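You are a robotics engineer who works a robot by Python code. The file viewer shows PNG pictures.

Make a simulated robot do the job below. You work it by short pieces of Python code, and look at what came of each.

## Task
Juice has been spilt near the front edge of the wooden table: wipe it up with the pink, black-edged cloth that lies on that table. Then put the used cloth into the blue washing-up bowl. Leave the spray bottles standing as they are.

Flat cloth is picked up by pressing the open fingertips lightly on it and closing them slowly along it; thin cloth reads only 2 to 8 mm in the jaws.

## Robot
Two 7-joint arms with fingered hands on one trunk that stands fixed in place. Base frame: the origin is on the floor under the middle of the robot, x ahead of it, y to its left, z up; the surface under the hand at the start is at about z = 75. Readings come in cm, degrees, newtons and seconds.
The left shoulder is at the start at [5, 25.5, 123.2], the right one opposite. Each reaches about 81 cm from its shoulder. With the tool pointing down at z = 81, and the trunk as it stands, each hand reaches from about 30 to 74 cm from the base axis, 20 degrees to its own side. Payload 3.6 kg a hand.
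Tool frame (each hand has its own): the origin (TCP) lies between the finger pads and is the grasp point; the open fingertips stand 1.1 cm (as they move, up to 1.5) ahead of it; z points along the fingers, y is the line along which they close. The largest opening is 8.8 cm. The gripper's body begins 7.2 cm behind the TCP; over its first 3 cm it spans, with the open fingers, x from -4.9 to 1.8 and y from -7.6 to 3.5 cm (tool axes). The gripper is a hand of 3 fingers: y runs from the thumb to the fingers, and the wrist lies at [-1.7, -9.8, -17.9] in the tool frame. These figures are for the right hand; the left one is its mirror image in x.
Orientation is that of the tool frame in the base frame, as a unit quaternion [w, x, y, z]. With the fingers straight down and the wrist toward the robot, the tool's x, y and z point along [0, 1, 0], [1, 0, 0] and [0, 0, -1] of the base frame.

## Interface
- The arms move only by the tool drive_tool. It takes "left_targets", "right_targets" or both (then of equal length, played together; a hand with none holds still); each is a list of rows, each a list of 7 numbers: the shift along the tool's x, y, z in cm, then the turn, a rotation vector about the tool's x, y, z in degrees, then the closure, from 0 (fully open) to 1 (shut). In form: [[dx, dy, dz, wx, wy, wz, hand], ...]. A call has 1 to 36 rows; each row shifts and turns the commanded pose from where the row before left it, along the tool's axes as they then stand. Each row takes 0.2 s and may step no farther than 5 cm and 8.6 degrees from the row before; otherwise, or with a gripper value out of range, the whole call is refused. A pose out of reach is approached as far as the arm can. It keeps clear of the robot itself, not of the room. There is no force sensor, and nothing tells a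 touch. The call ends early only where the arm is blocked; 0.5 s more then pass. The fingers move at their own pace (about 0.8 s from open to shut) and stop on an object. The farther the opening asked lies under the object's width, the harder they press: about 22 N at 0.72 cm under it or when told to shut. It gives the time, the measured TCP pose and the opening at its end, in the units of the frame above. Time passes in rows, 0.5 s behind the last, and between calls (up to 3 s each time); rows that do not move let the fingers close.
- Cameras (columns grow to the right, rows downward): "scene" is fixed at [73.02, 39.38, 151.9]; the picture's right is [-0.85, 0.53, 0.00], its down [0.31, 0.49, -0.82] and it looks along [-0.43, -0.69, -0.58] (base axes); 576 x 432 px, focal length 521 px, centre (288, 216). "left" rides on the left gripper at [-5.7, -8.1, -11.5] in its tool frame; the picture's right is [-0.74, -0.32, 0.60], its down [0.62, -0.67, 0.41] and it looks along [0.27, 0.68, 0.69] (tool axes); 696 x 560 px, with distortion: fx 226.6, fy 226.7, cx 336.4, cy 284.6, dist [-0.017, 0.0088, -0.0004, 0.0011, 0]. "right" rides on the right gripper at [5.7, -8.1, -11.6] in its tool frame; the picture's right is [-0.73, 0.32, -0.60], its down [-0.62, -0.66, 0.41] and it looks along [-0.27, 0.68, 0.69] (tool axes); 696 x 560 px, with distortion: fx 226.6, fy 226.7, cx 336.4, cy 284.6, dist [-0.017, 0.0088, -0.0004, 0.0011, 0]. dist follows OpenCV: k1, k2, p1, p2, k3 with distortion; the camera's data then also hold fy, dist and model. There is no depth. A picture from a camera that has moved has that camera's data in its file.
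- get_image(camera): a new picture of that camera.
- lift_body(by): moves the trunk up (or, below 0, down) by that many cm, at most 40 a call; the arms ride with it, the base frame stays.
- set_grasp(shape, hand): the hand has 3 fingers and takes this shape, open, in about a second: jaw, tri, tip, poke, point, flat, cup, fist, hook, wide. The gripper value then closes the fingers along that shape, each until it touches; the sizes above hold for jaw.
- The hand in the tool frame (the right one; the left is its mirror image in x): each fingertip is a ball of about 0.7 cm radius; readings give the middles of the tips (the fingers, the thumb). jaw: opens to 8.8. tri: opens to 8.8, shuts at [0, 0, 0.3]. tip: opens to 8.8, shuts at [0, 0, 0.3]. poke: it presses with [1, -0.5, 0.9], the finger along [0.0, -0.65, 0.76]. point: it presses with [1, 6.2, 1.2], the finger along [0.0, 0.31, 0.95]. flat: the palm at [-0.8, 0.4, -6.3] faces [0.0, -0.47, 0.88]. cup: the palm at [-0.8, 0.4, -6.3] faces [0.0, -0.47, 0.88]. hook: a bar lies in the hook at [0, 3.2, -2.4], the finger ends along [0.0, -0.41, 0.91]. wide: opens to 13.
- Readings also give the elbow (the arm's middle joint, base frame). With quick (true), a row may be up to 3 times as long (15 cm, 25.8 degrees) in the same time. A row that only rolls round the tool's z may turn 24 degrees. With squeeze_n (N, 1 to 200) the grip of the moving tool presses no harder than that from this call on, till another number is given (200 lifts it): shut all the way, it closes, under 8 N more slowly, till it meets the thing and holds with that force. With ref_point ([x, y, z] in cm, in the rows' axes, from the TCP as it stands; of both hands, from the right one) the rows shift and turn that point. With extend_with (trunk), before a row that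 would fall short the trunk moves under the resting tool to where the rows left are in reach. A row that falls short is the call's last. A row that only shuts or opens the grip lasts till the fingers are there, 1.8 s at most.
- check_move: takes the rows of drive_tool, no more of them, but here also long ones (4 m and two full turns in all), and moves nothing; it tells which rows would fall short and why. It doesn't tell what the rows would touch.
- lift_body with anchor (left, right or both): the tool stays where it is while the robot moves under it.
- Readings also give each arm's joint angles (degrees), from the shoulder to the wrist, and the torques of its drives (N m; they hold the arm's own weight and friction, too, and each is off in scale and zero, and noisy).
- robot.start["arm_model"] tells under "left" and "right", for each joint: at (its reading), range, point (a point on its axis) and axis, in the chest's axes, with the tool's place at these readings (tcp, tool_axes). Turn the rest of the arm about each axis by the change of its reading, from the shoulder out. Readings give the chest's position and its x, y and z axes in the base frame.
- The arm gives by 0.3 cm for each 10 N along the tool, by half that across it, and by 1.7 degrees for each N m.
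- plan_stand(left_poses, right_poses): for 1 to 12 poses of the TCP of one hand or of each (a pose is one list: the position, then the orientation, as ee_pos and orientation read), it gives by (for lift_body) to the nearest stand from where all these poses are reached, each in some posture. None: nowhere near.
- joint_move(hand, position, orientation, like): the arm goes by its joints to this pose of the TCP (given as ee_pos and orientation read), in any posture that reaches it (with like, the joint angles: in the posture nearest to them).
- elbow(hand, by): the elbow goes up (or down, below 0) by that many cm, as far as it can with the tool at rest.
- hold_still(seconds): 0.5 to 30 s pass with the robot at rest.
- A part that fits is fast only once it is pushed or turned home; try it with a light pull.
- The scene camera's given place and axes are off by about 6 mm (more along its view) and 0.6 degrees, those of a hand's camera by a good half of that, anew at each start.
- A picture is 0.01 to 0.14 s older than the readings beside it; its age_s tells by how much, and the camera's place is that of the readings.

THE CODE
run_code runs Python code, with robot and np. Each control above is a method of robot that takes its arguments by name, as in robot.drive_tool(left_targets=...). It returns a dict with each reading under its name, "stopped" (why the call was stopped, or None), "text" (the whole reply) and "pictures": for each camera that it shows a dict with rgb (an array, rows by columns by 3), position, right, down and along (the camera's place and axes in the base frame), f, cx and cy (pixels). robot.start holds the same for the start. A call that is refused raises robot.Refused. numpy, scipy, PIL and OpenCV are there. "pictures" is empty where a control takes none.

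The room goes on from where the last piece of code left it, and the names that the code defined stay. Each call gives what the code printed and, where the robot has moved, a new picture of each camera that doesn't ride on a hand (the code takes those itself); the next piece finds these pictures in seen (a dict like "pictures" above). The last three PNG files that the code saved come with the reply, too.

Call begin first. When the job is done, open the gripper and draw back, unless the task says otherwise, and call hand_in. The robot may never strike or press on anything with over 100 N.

Request:
begin()

```text
The code runs in /workdir/runs/start0.
t: 0.0
left_ee_pos: [47.6, -0.08, 120.49]
left_orientation: [-0.001, 0.707, 0.707, -0.001]
left_gripper_width: 8.77
left_shape: jaw
left_fingertips: [[-0.99, 5.09, 0.32], [0.97, 5.07, 0.32], [-0.03, -5.14, 0.05]]
left_joint angles: [93.3, 6.9, -59.8, 99.8, 52.5, -115.5, 73.6]
left_joint torques: [17.69, -1.05, 4.93, 0.48, -0.4, 0.07, 0.04]
left_elbow: [36.36, 26.85, 124.12]
right_ee_pos: [36.17, -43.18, 117.41]
right_orientation: [0.001, 0.708, 0.707, 0.0]
right_gripper_width: 8.77
right_shape: jaw
right_fingertips: [[1.08, 5.08, 0.27], [-1.04, 5.09, 0.41], [-0.07, -5.17, 0.18]]
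right_joint angles: [-1.3, 76.3, 43.2, 129.2, 81.9, -96.0, 29.3]
right_joint torques: [5.11, 9.42, 4.72, -0.37, -0.13, 0.44, -0.02]
right_elbow: [6.58, -56.13, 117.47]
trunk travel left (down, up): [-37.5, 38.2]
chest position: [3.28, -0.15, 123.3]
chest axes: [[0.9968, 0.0003, -0.0798], [-0.0002, 1.0, 0.0013], [0.0798, -0.0013, 0.9968]]
at 0 s; pictures: scene
```

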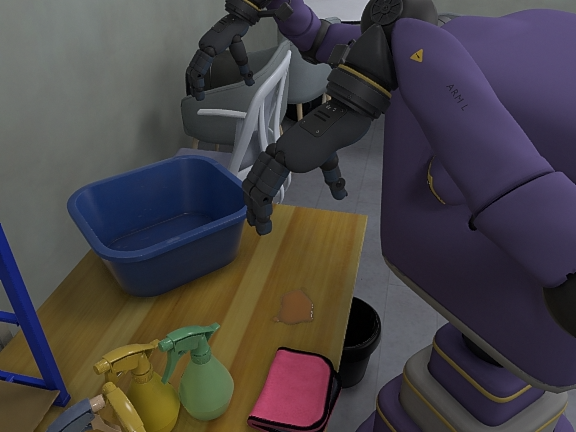

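```python
from PIL import Image
import cv2, json
print(robot.start.keys())
print(robot.start['arm_model'])
P={}
for c in ['scene','left','right']:
    r=robot.get_image(camera=c)
    p=r['pictures'][c]
    P[c]=p
    print(c,{k:v for k,v in p.items() if k!='rgb'})
    im=Image.fromarray(p['rgb'])
    im=im.resize((im.width*2,im.height*2),Image.LANCZOS)
    im.save(f'{c}.png')
print(r['text'])
```

```text
dict_keys(['stopped', 'text', 't', 'left_ee_pos', 'left_orientation', 'left_gripper_width', 'left_shape', 'left_fingertips', 'left_joint angles', 'left_joint torques', 'left_elbow', 'right_ee_pos', 'right_orientation', 'right_gripper_width', 'right_shape', 'right_fingertips', 'right_joint angles', 'right_joint torques', 'right_elbow', 'trunk travel left (down, up)', 'chest position', 'chest axes', 'pictures', 'arm_model'])
{'left': {'at': [93.27, 6.95, -59.83, 99.77, 52.52, -115.46, 73.61], 'range': [[-66.0, 170.0], [-23.0, 147.0], [-147.0, 147.0], [2.0, 144.0], [-164.0, 164.0], [-115.0, 115.0], [-172.0, 172.0]], 'point': [[1.67, 18.82, 0.04], [1.67, 25.63, 0.03], [10.95, 26.76, 0.59], [32.8, 26.9, 3.36], [34.81, 18.84, 8.31], [32.95, 1.89, 17.94], [36.61, 1.89, 13.83]], 'axis': [[-0.0001, -1.0, 0.0013], [-0.0597, 0.0013, 0.9982], [-0.9909, -0.1209, -0.0591], [0.1123, -0.5, -0.8587], [0.095, 0.8656, -0.4916], [-0.7167, -0.2833, -0.6373], [-0.6647, 0.0007, 0.7471]], 'slides': [False, False, False, False, False, False, False], 'tcp': [44.15, 0.2, 0.9], 'tool_axes': [[-0.0004, 1.0, -0.0013], [0.9967, 0.0005, 0.0812], [0.0812, -0.0012, -0.9967]]}, 'right': {'at': [-1.27, 76.28, 43.22, 129.2, 81.9, -96.01, 29.32], 'range': [[-66.0, 170.0], [-23.0, 147.0], [-147.0, 147.0], [2.0, 144.0], [-164.0, 164.0], [-115.0, 115.0], [-172.0, 172.0]], 'point': [[1.67, -18.49, 0.09], [1.66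, -25.3, 0.1], [1.62, -34.39, -2.11], [3.68, -56.09, -5.36], [10.36, -54.08, 1.33], [21.67, -44.5, 14.13], [25.33, -44.51, 10.02]], 'axis': [[-0.0001, -1.0, 0.0013], [-0.9998, 0.0001, 0.0196], [-0.0048, -0.9718, -0.2359], [-0.6708, -0.1719, 0.7214], [0.5777, 0.4889, 0.6536], [0.3659, -0.8709, 0.328], [0.6652, -0.0018, -0.7467]], 'slides': [False, False, False, False, False, False, False], 'tcp': [32.89, -42.87, -2.91], 'tool_axes': [[-0.0002, 1.0, -0.0026], [0.9966, 0.0004, 0.0818], [0.0818, -0.0026, -0.9966]]}}
scene {'position': array([ 73.02,  39.38, 151.9 ]), 'right': array([-0.8468,  0.532 ,  0.    ]), 'down': array([ 0.3071,  0.4888, -0.8166]), 'along': array([-0.4344, -0.6914, -0.5773]), 'f': 521.0, 'cx': 288.0, 'cy': 216.0, 'age_s': 0.046}
left {'position': array([ 39.59,  -5.95, 131.96]), 'right': array([-0.3183, -0.7331, -0.6011]), 'down': array([-0.6667,  0.6239, -0.4079]), 'along': array([ 0.674 ,  0.2709, -0.6873]), 'f': 226.6, 'cx': 336.4, 'cy': 284.6, 'fy': 226.7, 'dist': array([-0.017 ,  0.0088, -0.0004,  0.0011,  0.    ]), 'model': 'radial', 'age_s': 0.045}
right {'position': array([ 28.22, -37.35, 129.08]), 'right': array([ 0.3186, -0.7351,  0.5984]), 'down': array([-0.6643, -0.6235, -0.4121]), 'along': array([ 0.6761, -0.2663, -0.687 ]), 'f': 226.6, 'cx': 336.4, 'cy': 284.6, 'fy': 226.7, 'dist': array([-0.017 ,  0.0088, -0.0004,  0.0011,  0.    ]), 'model': 'radial', 'age_s': 0.023}
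taken
at 0 s; pictures: scene.png, left.png, right.png
```

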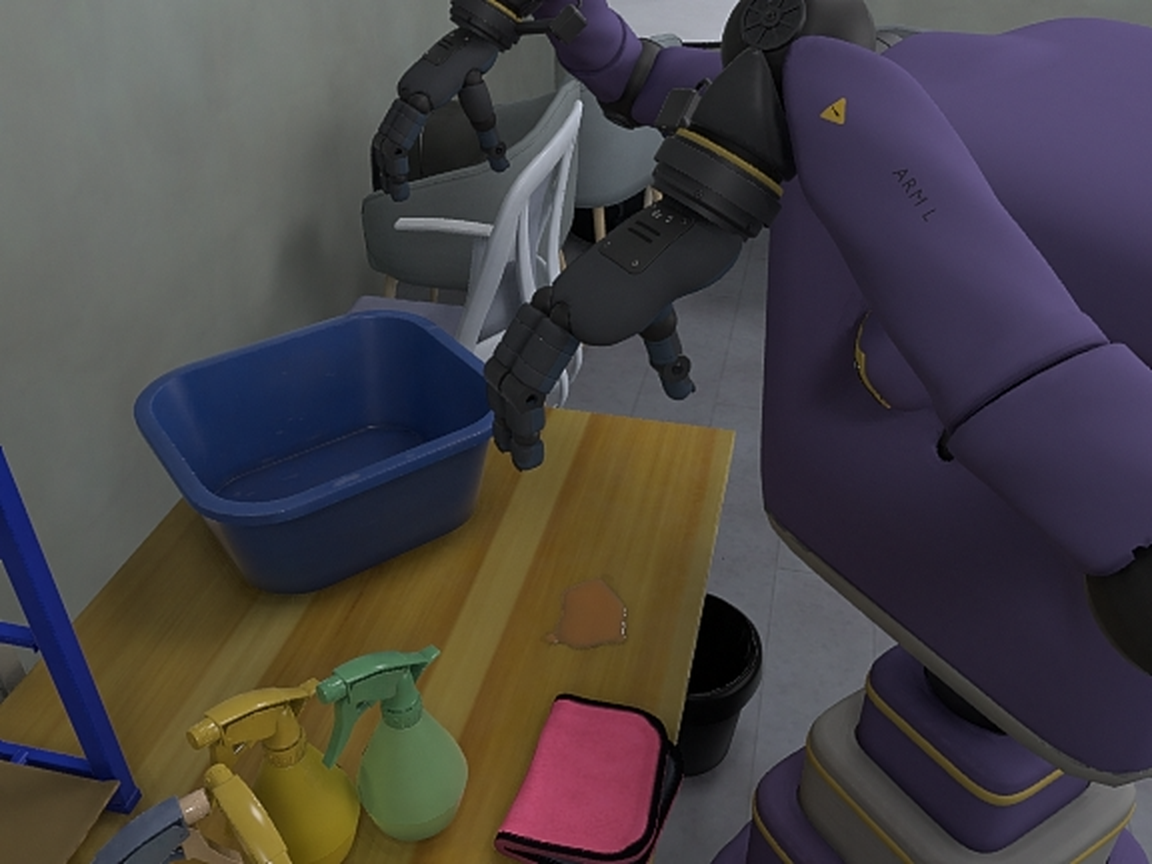

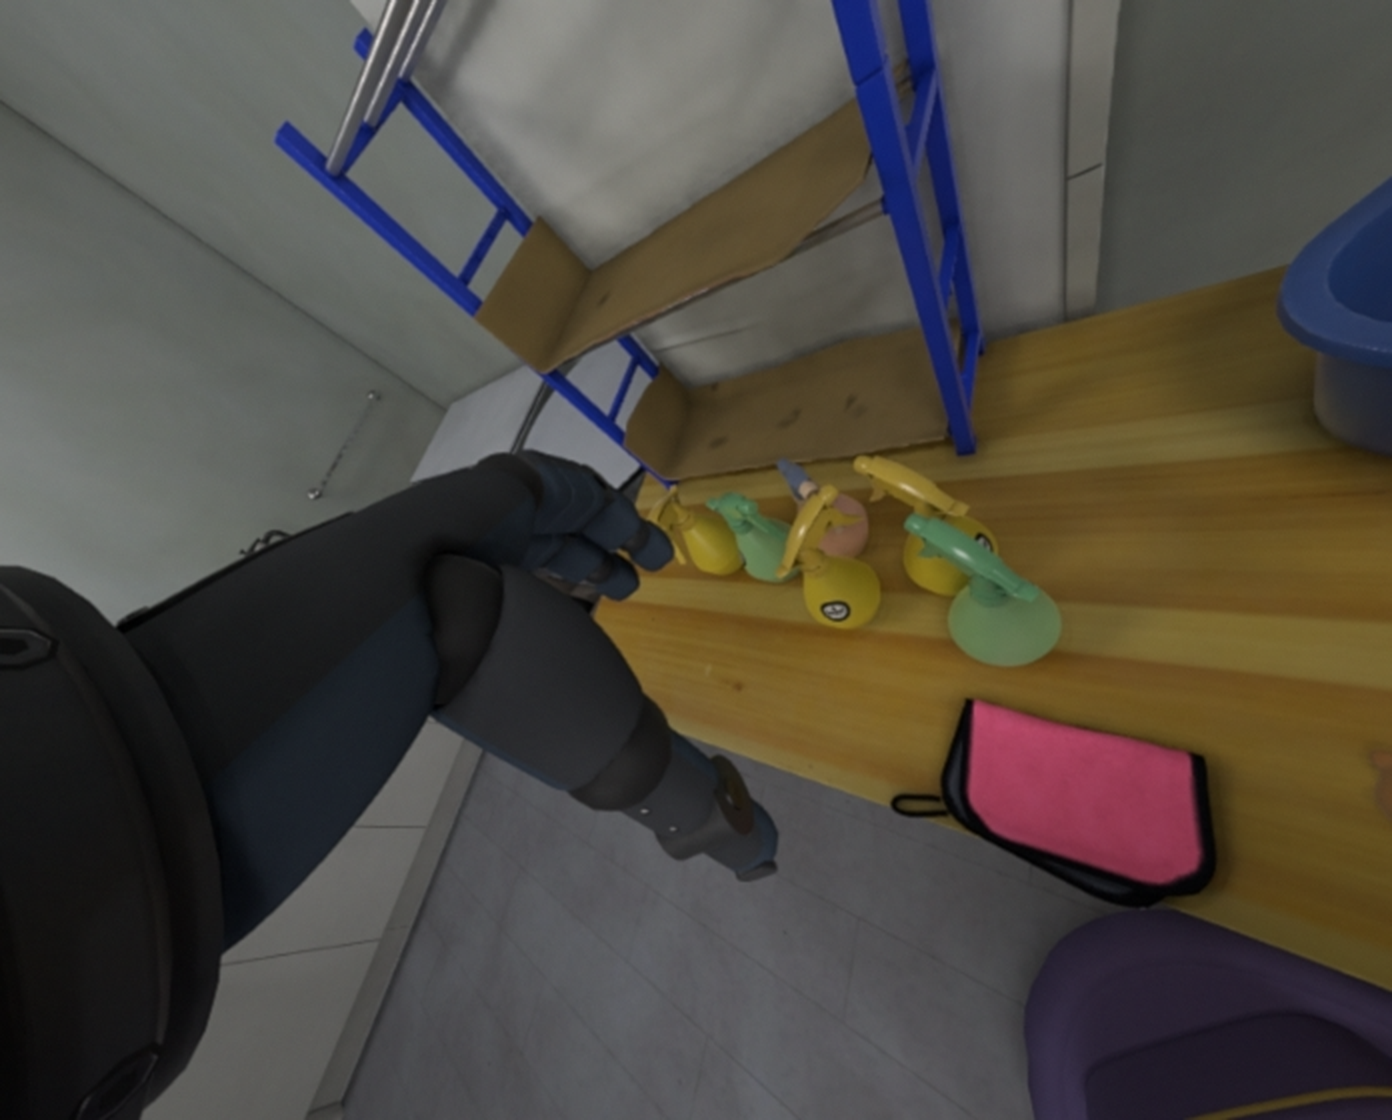

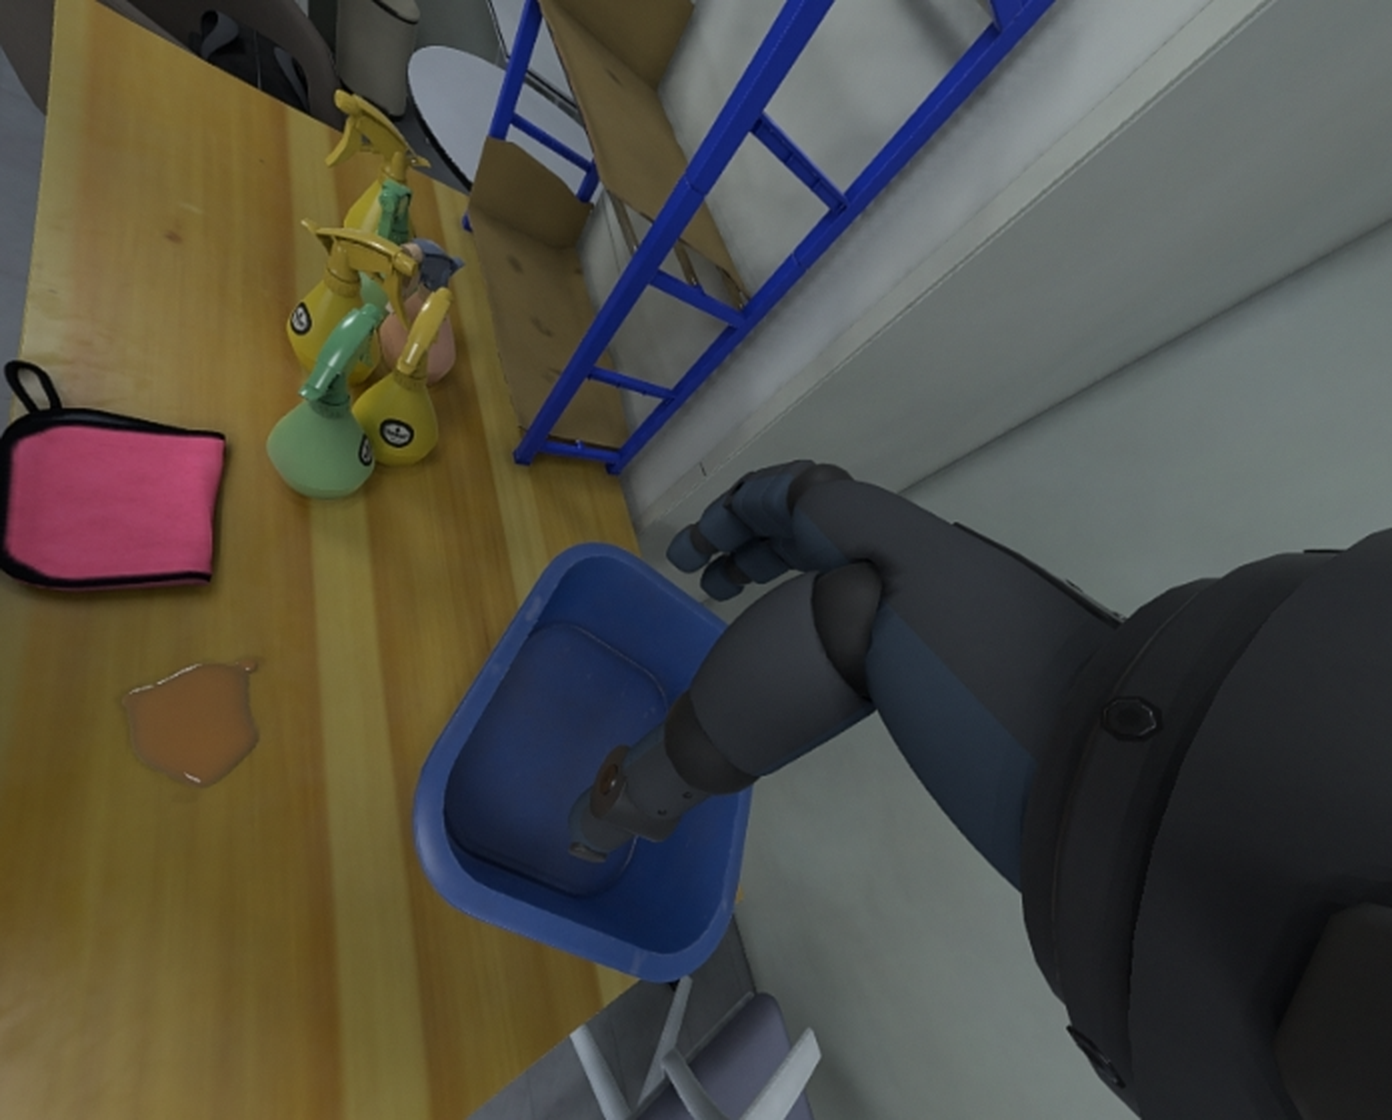

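```python
from scipy.spatial.transform import Rotation as Rot
def Kd(p):
    K=np.array([[p['f'],0,p['cx']],[0,p.get('fy',p['f']),p['cy']],[0,0,1.]])
    return K,np.array(p.get('dist',np.zeros(5)),float)
def ray(p,u,v):
    K,d=Kd(p)
    x,y=cv2.undistortPoints(np.array([[[u,v]]],float),K,d)[0,0]
    r=x*np.array(p['right'])+y*np.array(p['down'])+np.array(p['along'])
    return np.array(p['position'],float),r/np.linalg.norm(r)
def onz(p,u,v,z=75):
    o,r=ray(p,u,v); return o+r*(z-o[2])/r[2]
def proj(p,X):
    X=np.atleast_2d(np.array(X,float))-p['position']
    c=np.stack([X@p['right'],X@p['down'],X@p['along']],1)
    K,d=Kd(p)
    z=np.maximum(c[:,2],1e-3); x=c[:,0]/z; y=c[:,1]/z
    r2=x*x+y*y
    k=1+d[0]*r2+d[1]*r2*r2
    xd=x*k+2*d[2]*x*y+d[3]*(r2+2*x*x); yd=y*k+d[2]*(r2+2*y*y)+2*d[3]*x*y
    return np.stack([K[0,0]*xd+K[0,2],K[1,1]*yd+K[1,2]],1)
def tri(obs):
    A=np.zeros((3,3));b=np.zeros(3)
    rs=[ray(*o) for o in obs]
    for o,r in rs:
        M=np.eye(3)-np.outer(r,r);A+=M;b+=M@o
    X=np.linalg.solve(A,b)
    return X.round(2),[round(float(np.linalg.norm(np.cross(X-o,r))),2) for o,r in rs]
def top(p,z=75,xr=(15,85),yr=(-65,45),s=10,grid=True):
    xs=np.arange(xr[1],xr[0],-1/s); ys=np.arange(yr[1],yr[0],-1/s)
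    Xg,Yg=np.meshgrid(xs,ys,indexing='ij')
    uv=proj(p,np.stack([Xg.ravel(),Yg.ravel(),np.full(Xg.size,z)],1)).astype(np.float32)
    im=cv2.remap(np.ascontiguousarray(p['rgb']),uv[:,0].reshape(Xg.shape),uv[:,1].reshape(Xg.shape),cv2.INTER_CUBIC)
    if grid:
        g=im.copy()
        for x in range(int(np.ceil(xr[0]/5))*5,int(xr[1])+1,5):
            r=int(round((xr[1]-x)*s)); cv2.line(g,(0,r),(im.shape[1],r),(255,255,255),1)
        for y in range(int(np.ceil(yr[0]/5))*5,int(yr[1])+1,5):
            c=int(round((yr[1]-y)*s)); cv2.line(g,(c,0),(c,im.shape[0]),(255,255,255),1)
        im=cv2.addWeighted(im,.75,g,.25,0)
        for x in range(int(np.ceil(xr[0]/5))*5,int(xr[1])+1,5):
            cv2.putText(im,str(x),(2,int((xr[1]-x)*s)-2),0,.4,(255,255,255),1)
        for y in range(int(np.ceil(yr[0]/5))*5,int(yr[1])+1,5):
            cv2.putText(im,str(y),(int((yr[1]-y)*s)+2,12),0,.4,(255,255,255),1)
    return im
def save(a,n): Image.fromarray(a).save(n)
S,L,R=P['scene'],P['left'],P['right']
print('cloth far-right', tri([(S,558/2,697/2),(L,1203/2,756/2),(R,211/2,579/2)]))
print('cloth far-left', tri([(S,497/2,835/2),(L,968/2,700/2),(R,224/2,434/2)]))
print('spill nub', tri([(S,551/2,638/2),(L,1374/2,757/2),(R,256/2,661/2)]))
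print('rack foot', tri([(S,125/2,812/2),(L,966/2,453/2),(R,521/2,463/2)]))
print('green nozzle', tri([(S,325/2,690/2),(L,910/2,524/2),(R,378/2,311/2)]))
for c in P: save(top(P[c]),f'top_{c}.png')
```

```text
cloth far-right (array([ 40.66, -17.51,  75.65]), [1.21, 0.38, 1.17])
cloth far-left (array([52.44, -7.16, 76.36]), [0.92, 0.23, 1.07])
spill nub (array([ 37.04, -24.9 ,  74.73]), [1.23, 0.18, 1.29])
rack foot (array([ 77.7 , -27.9 ,  73.85]), [1.03, 0.12, 1.05])
green nozzle (array([ 62.25, -13.09,  94.12]), [0.9, 0.23, 1.08])
at 0 s; pictures: top_scene.png, top_left.png, top_right.png
```

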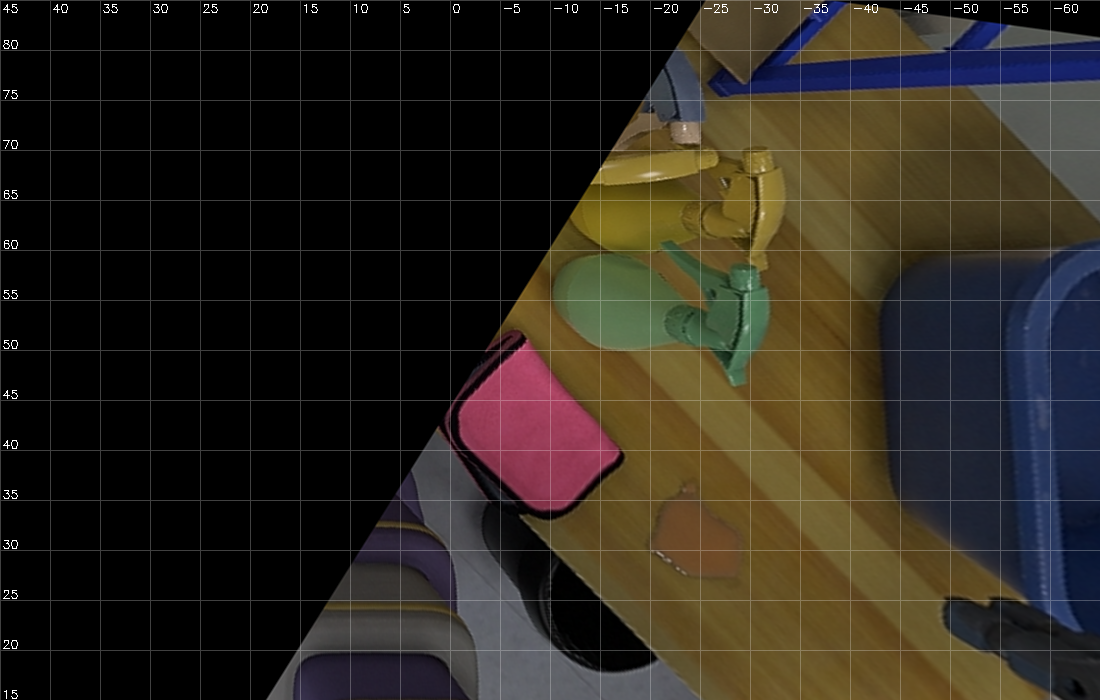

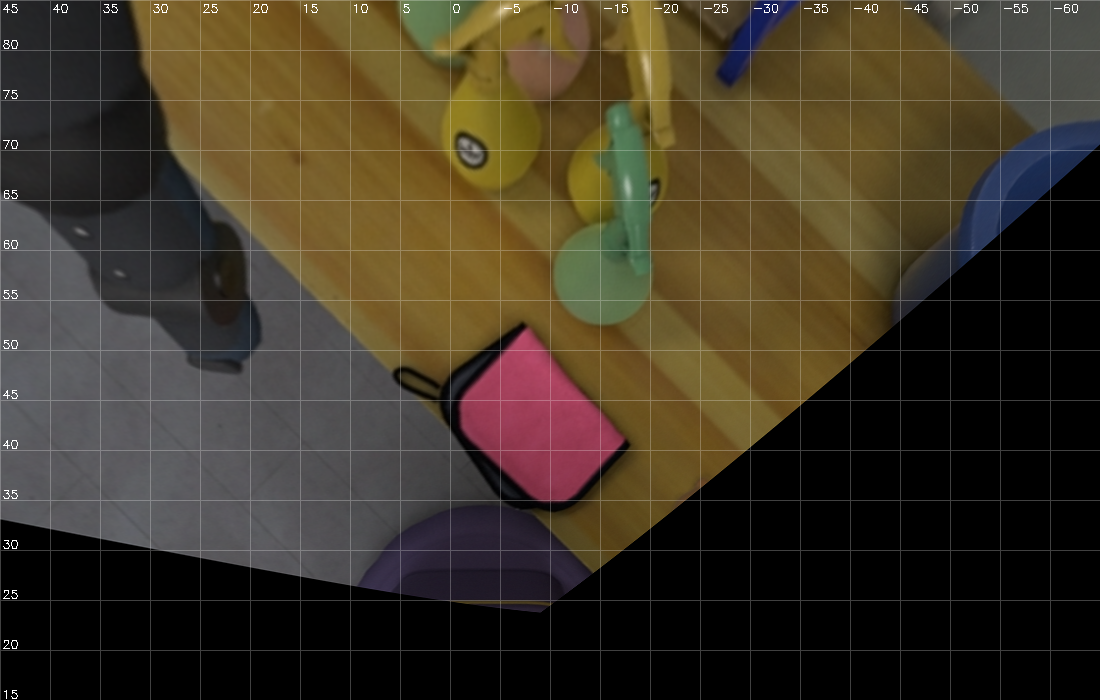

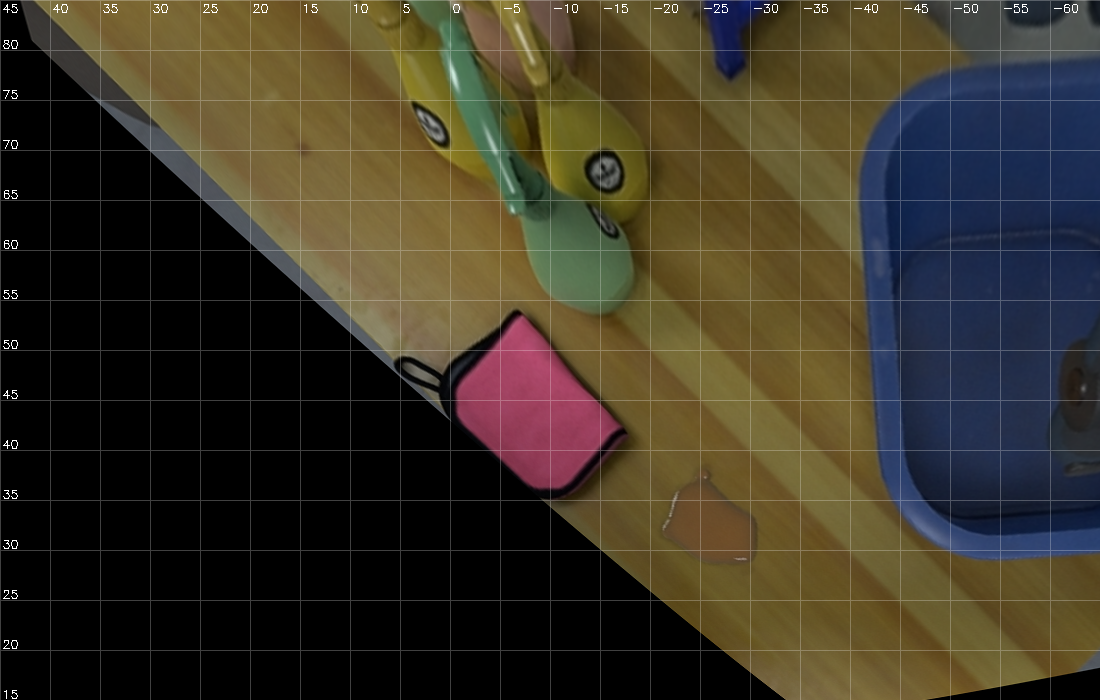

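```python
def q2R(q): return Rot.from_quat([q[1],q[2],q[3],q[0]])
def R2q(R): x,y,z,w=R.as_quat(); return [float(w),float(x),float(y),float(z)]
R0=Rot.from_matrix(np.array([[0,1,0],[1,0,0],[0,0,-1]],float).T)
def Rd(yaw=0,tx=0,ty=0): return Rot.from_euler('z',yaw,degrees=True)*R0*Rot.from_euler('x',tx,degrees=True)*Rot.from_euler('y',ty,degrees=True)
last=robot.start
CMD={h:[np.array(last[h+'_ee_pos'],float),q2R(last[h+'_orientation'])] for h in ['left','right']}
GR={'left':0.,'right':0.}
def sync(h,r=None):
    r=r or last
    CMD[h]=[np.array(r[h+'_ee_pos'],float),q2R(r[h+'_orientation'])]
def mkrows(h,wps,step=3.,ang=6.):
    p,Rr=CMD[h]; g=GR[h]; rows=[]
    for w in wps:
        p1=np.array(w[0],float) if w[0] is not None else p
        R1=w[1] if len(w)>1 and w[1] is not None else Rr
        g1=w[2] if len(w)>2 and w[2] is not None else g
        rv=(Rr.inv()*R1).as_rotvec(degrees=True)
        n=int(max(1,np.ceil(np.linalg.norm(p1-p)/step),np.ceil(np.linalg.norm(rv)/ang),w[3] if len(w)>3 else 1))
        Rc=Rr
        for i in range(n):
            d=Rc.inv().apply((p1-p)/n)
            rows.append([float(x) for x in (*d,*(rv/n),g+(g1-g)*(i+1)/n)])
            Rc=Rc*Rot.from_rotvec(rv/n,degrees=True)
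        p,Rr,g=p1,R1,g1
    return rows,(p,Rr,g)
def show(h,r=None):
    r=r or last
    e=(CMD[h][1].inv()*q2R(r[h+'_orientation'])).as_rotvec(degrees=True)
    print(h,'t',r['t'],'pos',r[h+'_ee_pos'],'err',(np.array(r[h+'_ee_pos'])-CMD[h][0]).round(2),'rot err',e.round(1),'w',r[h+'_gripper_width'],'stopped',r['stopped'])
    print('   q',r[h+'_joint angles'],'tau',r[h+'_joint torques'],'elbow',r[h+'_elbow'],'tips',r[h+'_fingertips'])
def go(h,wps,step=3.,ang=6.,quiet=False,**kw):
    global last
    rows,(p,Rr,g)=mkrows(h,wps,step,ang)
    for i in range(0,len(rows),36):
        r=robot.drive_tool(**{h+'_targets':rows[i:i+36]},**kw); last=r
        if r['stopped']:
            print('STOPPED',r['text']); sync(h,r); GR[h]=g; return r
    CMD[h]=[p,Rr]; GR[h]=g
    if not quiet: show(h)
    return r
def chk(h,wps):
    rows,_=mkrows(h,wps,step=4.9,ang=8.5)
    if len(rows)>36: rows,_=mkrows(h,wps,step=15,ang=25)
    r=robot.check_move(**{h+'_targets':rows}); print(r['text']); return r
def snap(c,name=None,sc=2,crop=None):
    p=robot.get_image(camera=c)['pictures'][c]
    im=Image.fromarray(p['rgb'])
    if crop: im=im.crop(crop)
    if sc: im.resize((int(im.width*sc),int(im.height*sc)),Image.LANCZOS).save(name or f'{c}.png')
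    return p
chk('left',[([50,18,105],Rd(-90))])
chk('left',[([48,22,100],Rd(-110))])
chk('right',[([36,-25,105],Rd(30)),([43.5,-8,92],Rd(44)),([43.5,-8,76],Rd(44)),([28,-30,76],Rd(44)),([28,-30,105],Rd(44)),([43,-56,105],Rd(0)),([43,-56,88],Rd(0))])
```

```text
every row is in reach
left fingertips at the last pose, as now bent (base frame): [[49.0, 13.0, 104.8], [51.0, 13.0, 104.8], [50.0, 23.2, 105.0]]
every row is in reach
left fingertips at the last pose, as now bent (base frame): [[45.3, 17.6, 99.7], [47.2, 17.0, 99.8], [49.8, 26.9, 100.0]]
right hand would fall short: row 10, 11 (row 10: joint 4 at its end (1 is at the shoulder); short by 11.9 cm and 0.0 degrees; another posture of the arm reaches the last pose; with extend_with the robot looks for a place from which the rows are in reach)
right fingertips at the last pose, as now bent (base frame): [[47.9, -54.9, 87.9], [47.9, -56.9, 87.9], [37.7, -55.9, 88.1]]
at 0 s; pictures: scene
```

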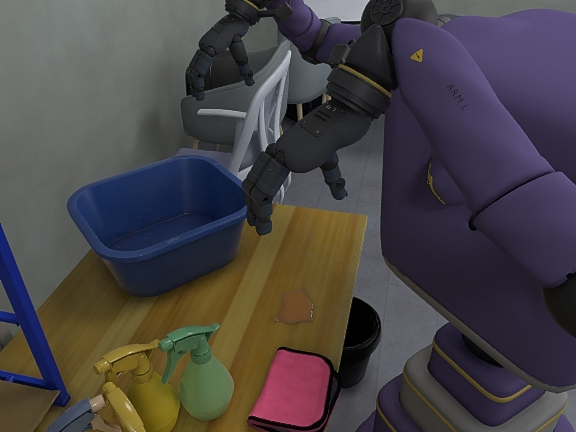

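```python
go('left',[([48,22,102],Rd(-115))],step=4,ang=7)
L1=snap('left')
```

```text
left t 4.5 pos [48.04, 22.08, 102.01] err [0.04 0.08 0.01] rot err [ 0.1  0.1 -0. ] w 8.77 stopped None
   q [69.5, 40.6, -55.6, 83.4, 105.3, -95.7, -74.2] tau [18.19, 3.0, 5.12, 1.44, 0.52, -0.05, 0.06] elbow [28.51, 44.02, 114.06] tips [[-0.99, 5.09, 0.32], [0.97, 5.07, 0.32], [-0.03, -5.14, 0.05]]
at 4 s; pictures: scene, left.png
```

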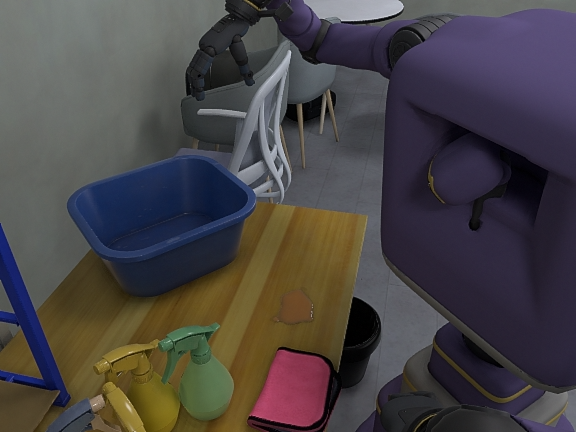

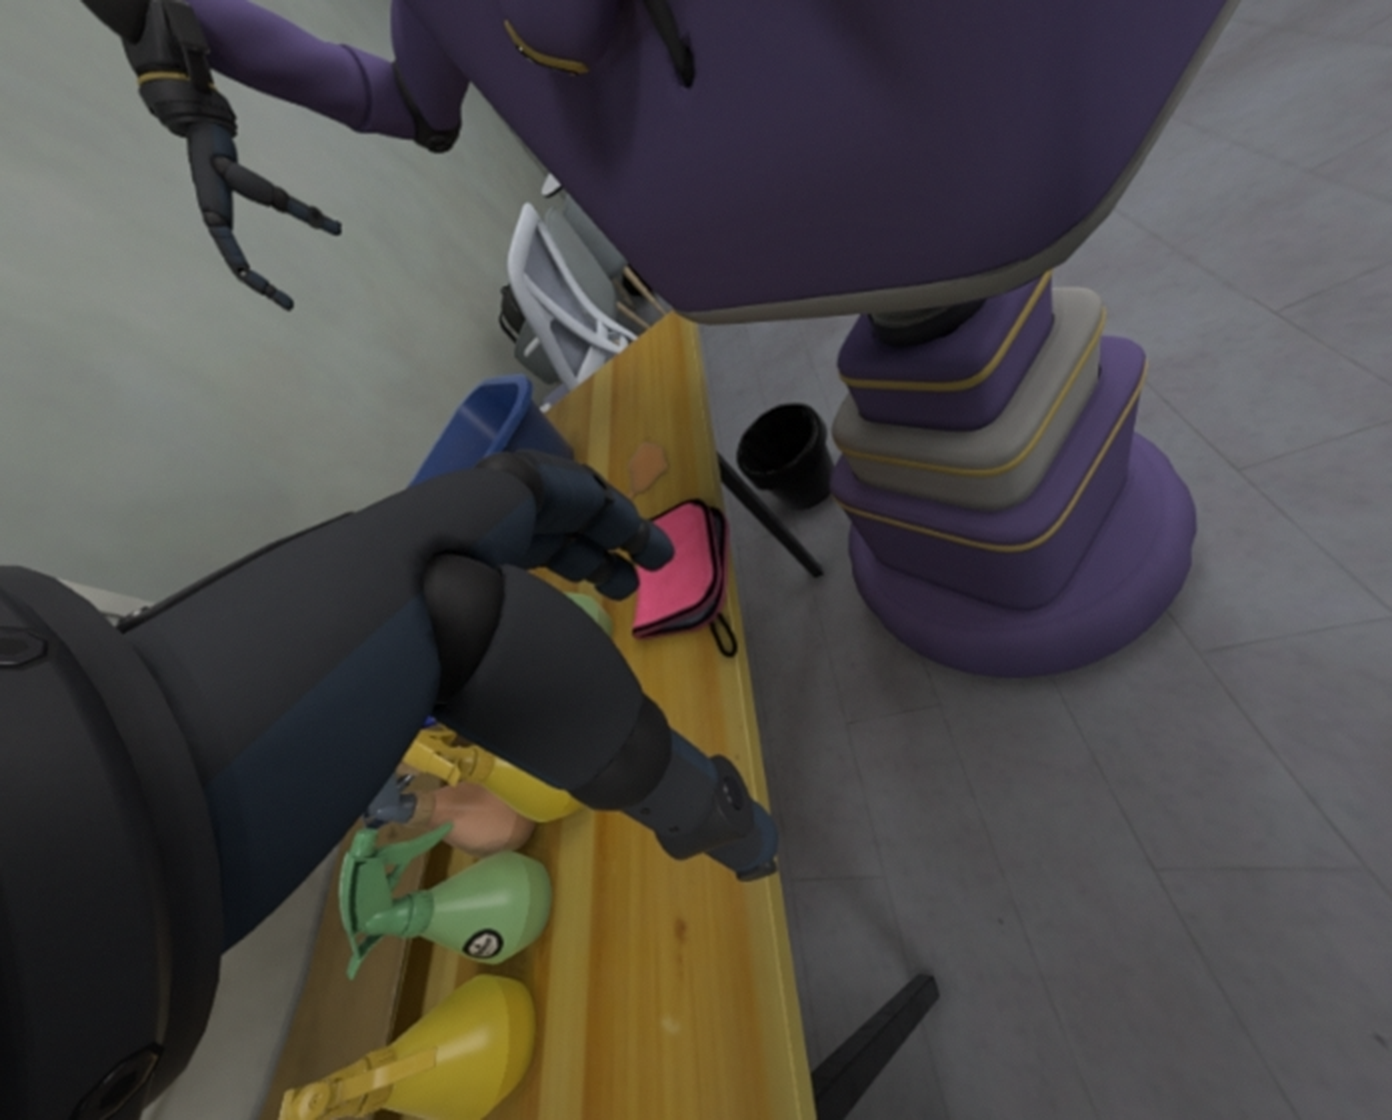

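```python
w=[([42,-26,104],Rd(25)),([42,-16,97],Rd(44))]
chk('right',w)
go('right',w,step=3,ang=6)
R1=snap('right','r1.png')
go('right',[([43.3,-8.3,86],Rd(44))],step=2.5)
R2=snap('right','r2.png')
```

```text
every row is in reach
right fingertips at the last pose, as now bent (base frame): [[44.7, -11.6, 96.9], [46.1, -13.0, 96.9], [38.1, -19.4, 97.1]]
right t 7.6 pos [41.9, -15.76, 97.22] err [-0.1   0.24  0.22] rot err [0.  0.  0.1] w 8.78 stopped None
   q [-59.5, 135.3, 41.0, 127.7, 45.9, -29.2, 63.7] tau [11.47, 0.94, 4.92, 0.18, -0.18, 0.35, -0.05] elbow [26.88, -46.01, 131.71] tips [[1.08, 5.08, 0.27], [-1.04, 5.09, 0.41], [-0.07, -5.17, 0.18]]
right t 9.3 pos [42.41, -12.31, 92.32] err [-0.89 -4.01  6.32] rot err [0.  0.  0.1] w 8.78 stopped None
   q [-66.1, 146.2, 39.2, 122.7, 28.7, -29.2, 84.0] tau [13.19, -0.35, 4.92, 0.23, -0.09, 0.02, 0.01] elbow [31.18, -41.47, 130.07] tips [[1.08, 5.08, 0.27], [-1.04, 5.09, 0.41], [-0.07, -5.17, 0.18]]
at 9 s; pictures: scene, r1.png, r2.png
```

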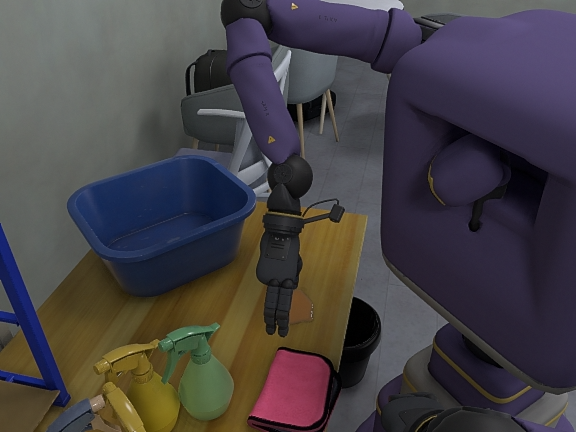

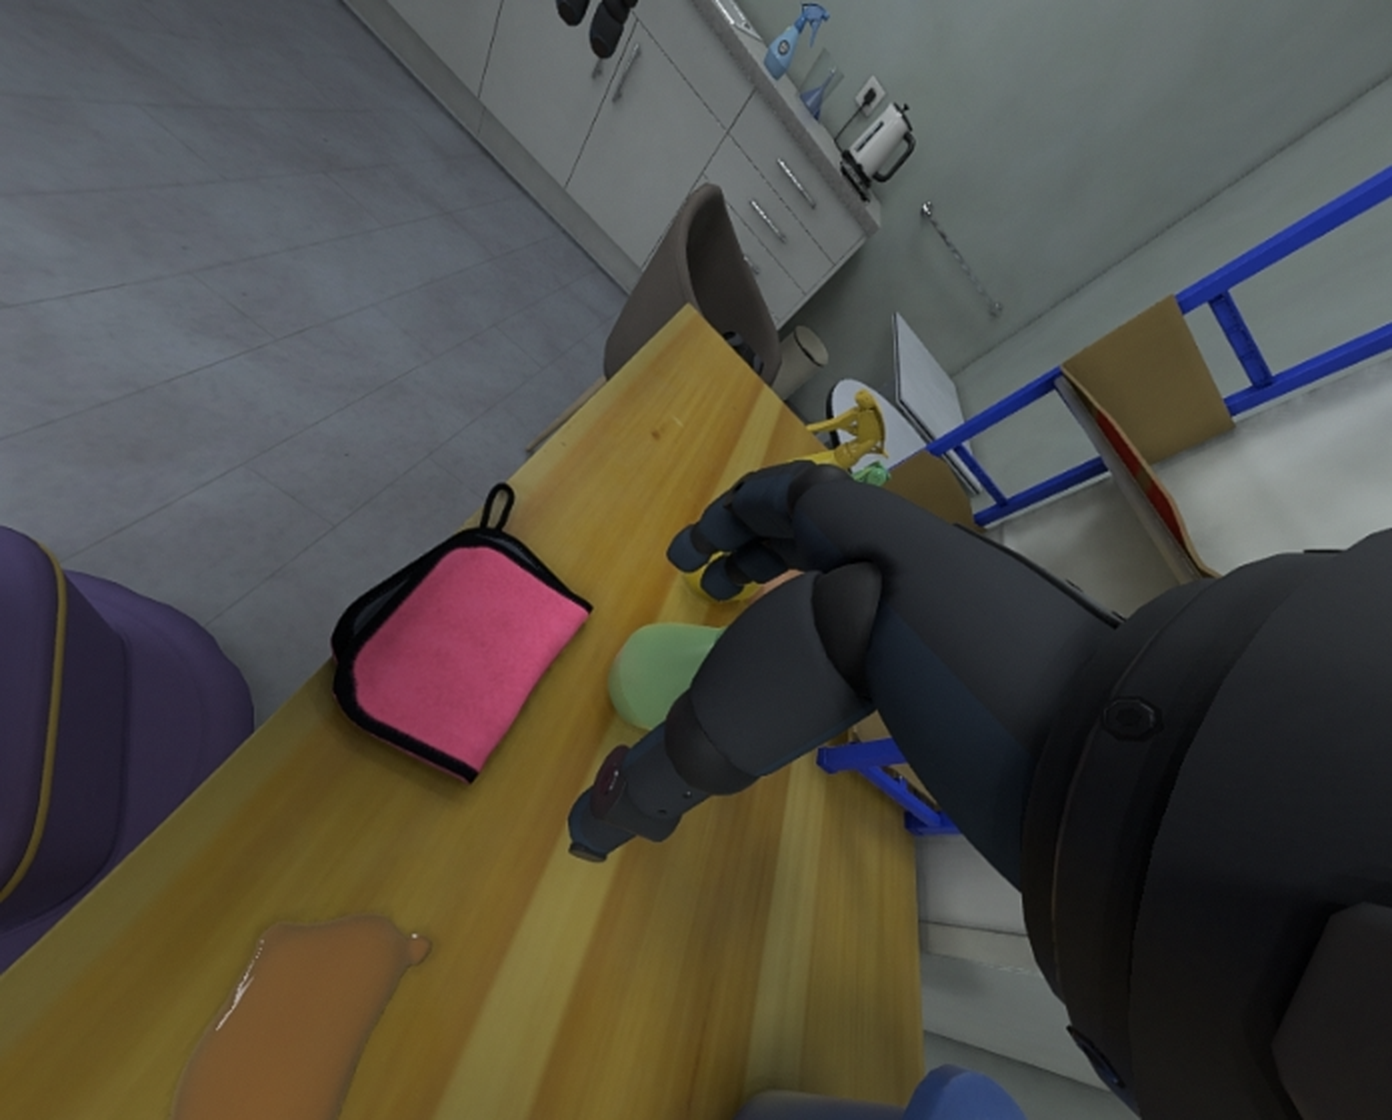

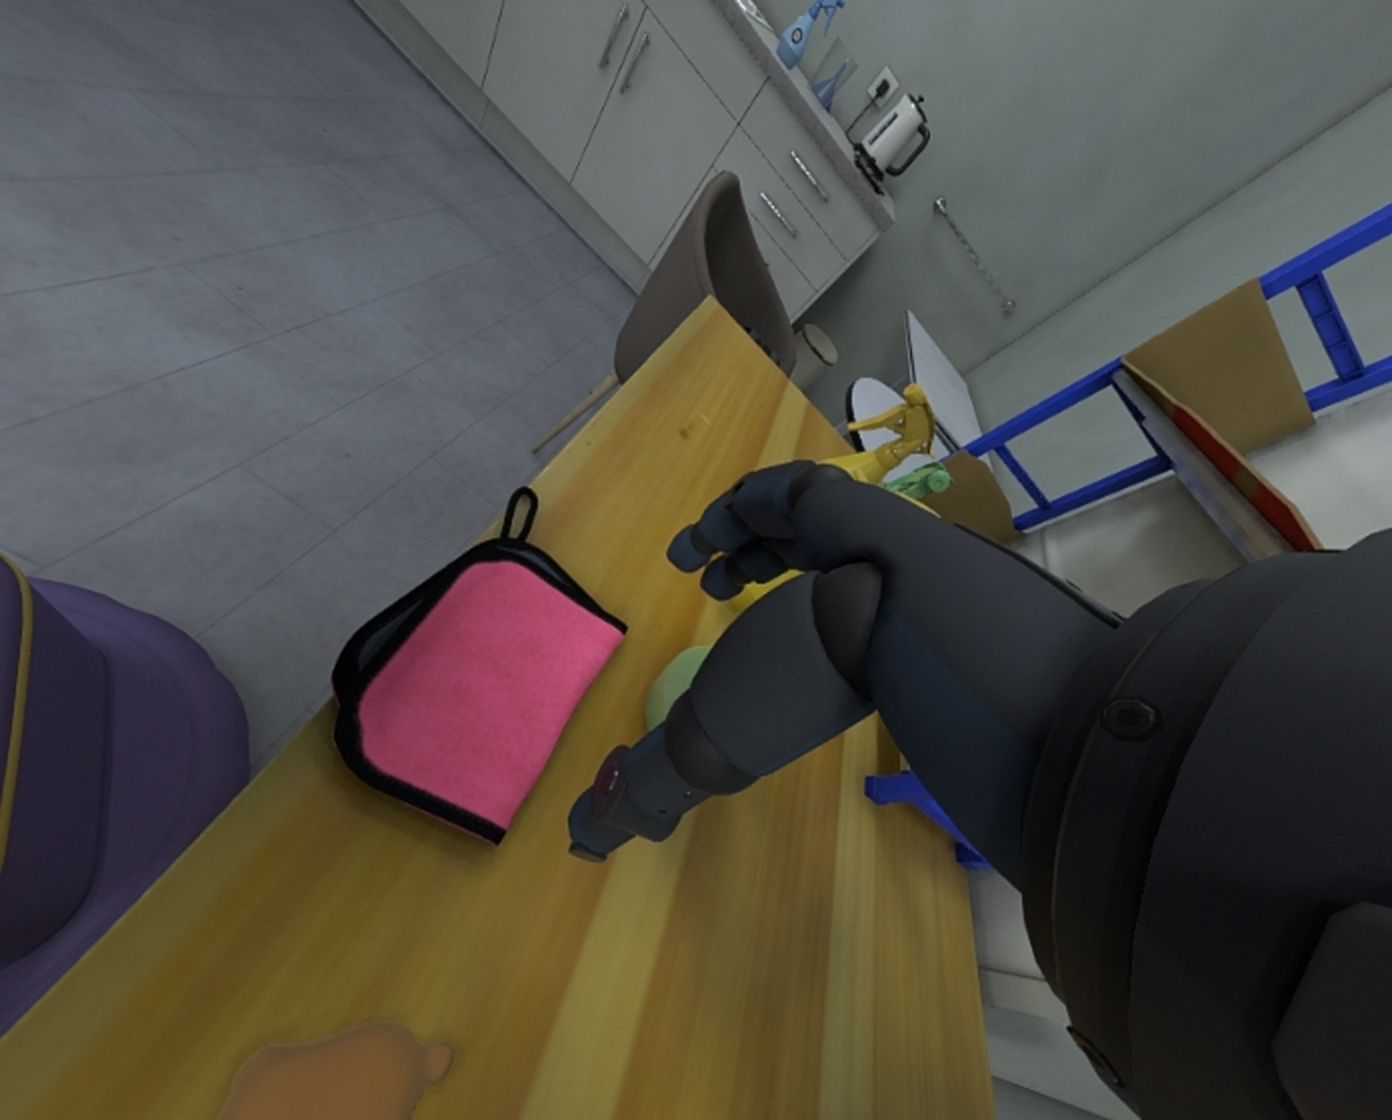

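```python
print(last['text'])
sync('right')
AM=robot.start['arm_model']
def fk(h,q,r=None):
    r=r or last
    m=AM[h]; Rt=Rot.identity(); t=np.zeros(3); pts=[]
    for i in range(7):
        a=np.array(m['axis'][i]); p=np.array(m['point'][i])
        pts.append(Rt.apply(p)+t)
        Ri=Rot.from_rotvec(a/np.linalg.norm(a)*(q[i]-m['at'][i]),degrees=True)
        t=t+Rt.apply(p-Ri.apply(p)); Rt=Rt*Ri
    C=Rot.from_matrix(np.array(r['chest axes']).T); c=np.array(r['chest position'])
    T=C*Rt*Rot.from_matrix(np.array(m['tool_axes']).T)
    return C.apply(Rt.apply(m['tcp'])+t)+c,T,C.apply(np.array(pts))+c
print(fk('right',last['right_joint angles'])[0])
from scipy.optimize import least_squares
def iks(h,p,Rr,n=60,seed=0):
    rg=np.array(AM[h]['range']); rs=np.random.RandomState(seed); out=[]
    def f(q):
        a,b,_=fk(h,q); return np.r_[a-p,(b.inv()*Rr).as_rotvec(degrees=True)*.3]
    for k in range(n):
        s=least_squares(f,rs.uniform(rg[:,0],rg[:,1]),bounds=(rg[:,0],rg[:,1]),max_nfev=60)
        if s.cost<.01:
            out.append((np.min(np.minimum(s.x-rg[:,0],rg[:,1]-s.x)),s.x,fk(h,s.x)[2][3]))
    out.sort(key=lambda o:-o[0]); return out
for o in iks('right',np.array([43.3,-8.3,78]),Rd(44),40)[:20]: print(round(o[0]),o[1].round(),o[2].round())
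```

```text
t: 9.3
left_ee_pos: [48.0, 22.07, 102.01]
left_orientation: [0.0, 0.976, -0.216, 0.001]
left_gripper_width: 8.77
left_shape: jaw
left_fingertips: [[-0.99, 5.09, 0.32], [0.97, 5.07, 0.32], [-0.03, -5.14, 0.05]]
left_joint angles: [70.5, 41.2, -57.1, 83.6, 106.3, -94.9, -74.2]
left_joint torques: [18.41, 2.32, 5.01, 1.34, 0.39, -0.04, 0.0]
left_elbow: [28.54, 44.01, 114.47]
right_ee_pos: [42.41, -12.31, 92.32]
right_orientation: [0.0, 0.391, 0.92, 0.0]
right_gripper_width: 8.78
right_shape: jaw
right_fingertips: [[1.08, 5.08, 0.27], [-1.04, 5.09, 0.41], [-0.07, -5.17, 0.18]]
right_joint angles: [-66.1, 146.2, 39.2, 122.7, 28.7, -29.2, 84.0]
right_joint torques: [13.19, -0.35, 4.92, 0.23, -0.09, 0.02, 0.01]
right_elbow: [31.18, -41.47, 130.07]
right hand out of reach, approached as far as the arm can: row 3 (row 3: joint 1, 2 at its end (1 is at the shoulder); short by 0.8 cm and 0.0 degrees)
right joints allow a turn about the tool's z of: [0.0, -10.0]
trunk travel left (down, up): [-37.5, 38.2]
chest position: [3.4, -0.03, 123.23]
chest axes: [[0.9967, 0.0, -0.081], [0.0, 1.0, -0.0002], [0.081, 0.0002, 0.9967]]
[ 42.10806911 -12.34547403  92.65919016]
45 [ 30.  29. -57.  99.  30. -54.  11.] [ 19. -38.  98.]
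45 [ 22.  23. -45.  99.  28. -58.   1.] [ 16. -36.  96.]
45 [ 26.  26. -51.  99.  29. -56.   7.] [ 17. -37.  97.]
45 [ 37.  32. -67.  99.  31. -50.  20.] [ 21. -40. 100.]
45 [ 39.  33. -69.  99.  31. -49.  22.] [ 22. -40. 101.]
45 [ 43.  34. -74.  99.  31. -47.  26.] [ 23. -40. 102.]
45 [ 60.  35. -97.  99.  29. -39.  45.] [ 27. -41. 107.]
41 [ 18.  18. -37.  99.  26. -62.  -6.] [ 14. -33.  94.]
35 [  71.   33. -112.   99.   25.  -35.   60.] [ 30. -40. 111.]
21 [  8.  -2. -15.  99.  17. -71. -30.] [ 10. -24.  92.]
15 [  40.   33.  -71.   99. -149.   48. -157.] [ 22. -40. 101.]
14 [  49.   35.  -83.   99. -150.   44. -147.] [ 25. -41. 104.]
14 [  54.   35.  -89.   99. -150.   42. -142.] [ 26. -41. 106.]
13 [  38.   33.  -69.   99. -149.   49. -159.] [ 21. -40. 101.]
12 [  61.   35.  -98.   99. -152.   39. -134.] [ 27. -41. 108.]
4 [  6. -19.   1.  99.   9. -75. -49.] [  9. -15.  94.]
0 [  16.   17.  -35.   99. -154.   63.  172.] [ 14. -33.  94.]
at 9 s; pictures: none, as the robot has not moved
```

```python
w=[([42,-16,97],Rd(44)),([42,-26,104],Rd(25)),([38,-40,115],Rd(3))]
chk('right',w)
go('right',w,step=3,ang=6)
print(last['text'])
sols=iks('right',np.array([44,-24,106]),Rd(25),40)
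for o in sols[:20]: print(round(o[0]),o[1].round(),o[2].round())
```

```text
every row is in reach
right fingertips at the last pose, as now bent (base frame): [[43.1, -39.0, 114.7], [43.2, -41.0, 114.7], [33.0, -40.5, 114.9]]
right t 12.6 pos [38.01, -40.23, 115.02] err [ 0.01 -0.23  0.02] rot err [ 0.2  0.2 -0.3] w 8.78 stopped None
   q [22.1, 130.1, -20.1, 130.6, 103.2, -33.7, 29.9] tau [3.87, 7.4, 4.84, -3.01, -0.11, 0.4, 0.03] elbow [1.65, -49.91, 142.66] tips [[1.08, 5.08, 0.27], [-1.04, 5.09, 0.41], [-0.07, -5.17, 0.18]]
t: 12.6
left_ee_pos: [47.99, 22.0, 102.02]
left_orientation: [0.0, 0.976, -0.216, 0.001]
left_gripper_width: 8.77
left_shape: jaw
left_fingertips: [[-0.99, 5.09, 0.32], [0.97, 5.07, 0.32], [-0.03, -5.14, 0.05]]
left_joint angles: [70.6, 41.1, -57.1, 83.3, 106.3, -95.0, -74.3]
left_joint torques: [18.02, 1.84, 5.13, 1.04, 0.37, -0.02, 0.04]
left_elbow: [28.71, 44.17, 114.27]
right_ee_pos: [38.01, -40.23, 115.02]
right_orientation: [-0.003, 0.686, 0.727, 0.0]
right_gripper_width: 8.78
right_shape: jaw
right_fingertips: [[1.08, 5.08, 0.27], [-1.04, 5.09, 0.41], [-0.07, -5.17, 0.18]]
right_joint angles: [22.1, 130.1, -20.1, 130.6, 103.2, -33.7, 29.9]
right_joint torques: [3.87, 7.4, 4.84, -3.01, -0.11, 0.4, 0.03]
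right_elbow: [1.65, -49.91, 142.66]
right joints allow a turn about the tool's z of: [150.0, -50.0]
trunk travel left (down, up): [-37.5, 38.2]
chest position: [3.26, 0.01, 123.12]
chest axes: [[0.9968, 0.0001, -0.0804], [-0.0001, 1.0, 0.0005], [0.0804, -0.0005, 0.9968]]
15 [  64.   64.  -52.  129. -115.   75. -145.] [ 19. -52. 117.]
15 [ 74.  67. -65. 129.  66. -69.  37.] [ 19. -53. 119.]
15 [-46. 118.  46. 129.  70. -45.  49.] [ 19. -52. 132.]
15 [ 39.  43. -18. 129.  55. -98.  22.] [ 21. -46. 106.]
15 [ 39.  43. -18. 129.  55. -97.  22.] [ 21. -46. 106.]
15 [ 46.  53. -29. 129.  60. -88.  28.] [ 20. -49. 110.]
15 [ 68.  65. -58. 129.  65. -72.  36.] [ 19. -53. 118.]
15 [ 69.  66. -59. 129.  65. -72.  36.] [ 19. -53. 118.]
15 [ 70.  66. -60. 129.  65. -71.  37.] [ 19. -53. 118.]
15 [ 76.  67. -67. 129.  66. -69.  38.] [ 19. -53. 120.]
15 [ 78.  67. -69. 129.  66. -68.  38.] [ 19. -53. 120.]
15 [ 57.  61. -44. 129.  63. -79.  33.] [ 20. -52. 114.]
15 [101.  68. -95. 129.  68. -60.  42.] [ 19. -53. 124.]
2 [  35.   25.   -5.  129.   43. -113.    8.] [ 22. -38. 100.]
0 [ -24.  147.   10.  129. -127.   13.  -97.] [ 20. -42. 145.]
at 13 s; pictures: scene
```

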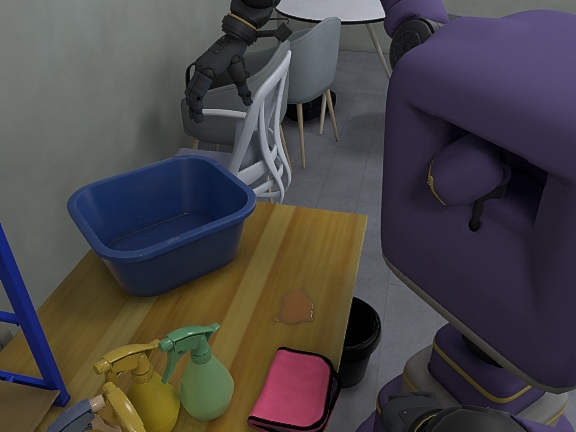

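```python
q0=np.array(last['right_joint angles'])
sols=iks('right',np.array([44,-26,110]),Rd(20),40)
for o in sols[:14]: print(round(o[0]),o[1].round(),o[2].round())
for q1 in [np.array([57,61,-44,129,63,-79,33.]),np.array([46,53,-29,129,60,-88,28.])]:
  for s in np.linspace(0,1,7):
    a,b,pts=fk('right',q0+(q1-q0)*s); print(round(s,2),a.round(),b.apply([0,0,1]).round(2),'elbow',pts[3].round(),'wrist',pts[5].round())
```

```text
15 [ 51.  55. -27. 129.  64. -93.  32.] [ 21. -50. 112.]
15 [ 59.  61. -37. 129.  67. -86.  35.] [ 20. -52. 115.]
15 [ 61.  62. -40. 129.  67. -85.  36.] [ 20. -52. 116.]
15 [ 62.  63. -41. 129.  68. -84.  36.] [ 20. -52. 116.]
15 [ 66.  65. -47. 129.  69. -81.  37.] [ 19. -53. 118.]
15 [  48.   51.  -22.  129. -119.   98. -151.] [ 21. -49. 110.]
15 [  81.   69.  -65.  129. -109.   74. -140.] [ 18. -53. 121.]
15 [ 137.   66. -129.  129. -103.   53. -133.] [ 17. -53. 132.]
13 [ 141.   65. -134.  129.   78.  -51.   47.] [ 17. -53. 133.]
6 [  43.   38.  -11.  129.   54. -109.   22.] [ 23. -44. 106.]
2 [  42.   34.   -8.  129.   52. -113.   19.] [ 23. -43. 104.]
0 [-15. 147.   7. 129.  82. -14.  59.] [ 17. -42. 147.]
0 [-15. 147.   7. 129.  82. -13.  59.] [ 17. -42. 147.]
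0.0 [ 38. -40. 115.] [-0.  0. -1.] elbow [  2. -50. 142.] wrist [ 28. -42. 133.]
0.17 [ 38. -40. 113.] [-0.02  0.05 -1.  ] elbow [  2. -53. 137.] wrist [ 28. -43. 131.]
0.33 [ 38. -39. 110.] [-0.04  0.08 -1.  ] elbow [  3. -56. 131.] wrist [ 29. -43. 128.]
0.5 [ 39. -37. 108.] [-0.06  0.09 -0.99] elbow [  6. -56. 126.] wrist [ 31. -42. 126.]
0.67 [ 41. -33. 106.] [-0.06  0.07 -1.  ] elbow [ 10. -56. 121.] wrist [ 33. -39. 124.]
0.83 [ 42. -29. 106.] [-0.04  0.04 -1.  ] elbow [ 15. -54. 117.] wrist [ 35. -35. 124.]
1.0 [ 44. -24. 106.] [ 0. -0. -1.] elbow [ 20. -52. 114.] wrist [ 36. -30. 124.]
0.0 [ 38. -40. 115.] [-0.  0. -1.] elbow [  2. -50. 142.] wrist [ 28. -42. 133.]
0.17 [ 38. -40. 112.] [-0.03  0.03 -1.  ] elbow [  3. -54. 136.] wrist [ 29. -43. 130.]
0.33 [ 38. -38. 110.] [-0.05  0.05 -1.  ] elbow [  4. -56. 130.] wrist [ 30. -42. 128.]
0.5 [ 39. -36. 108.] [-0.06  0.05 -1.  ] elbow [  7. -57. 124.] wrist [ 32. -41. 126.]
0.67 [ 41. -32. 106.] [-0.05  0.04 -1.  ] elbow [ 11. -56. 118.] wrist [ 33. -38. 124.]
0.83 [ 43. -28. 106.] [-0.03  0.02 -1.  ] elbow [ 16. -53. 114.] wrist [ 35. -34. 124.]
1.0 [ 44. -24. 106.] [-0.    0.01 -1.  ] elbow [ 20. -49. 110.] wrist [ 36. -30. 124.]
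at 13 s; pictures: none, as the robot has not moved
```

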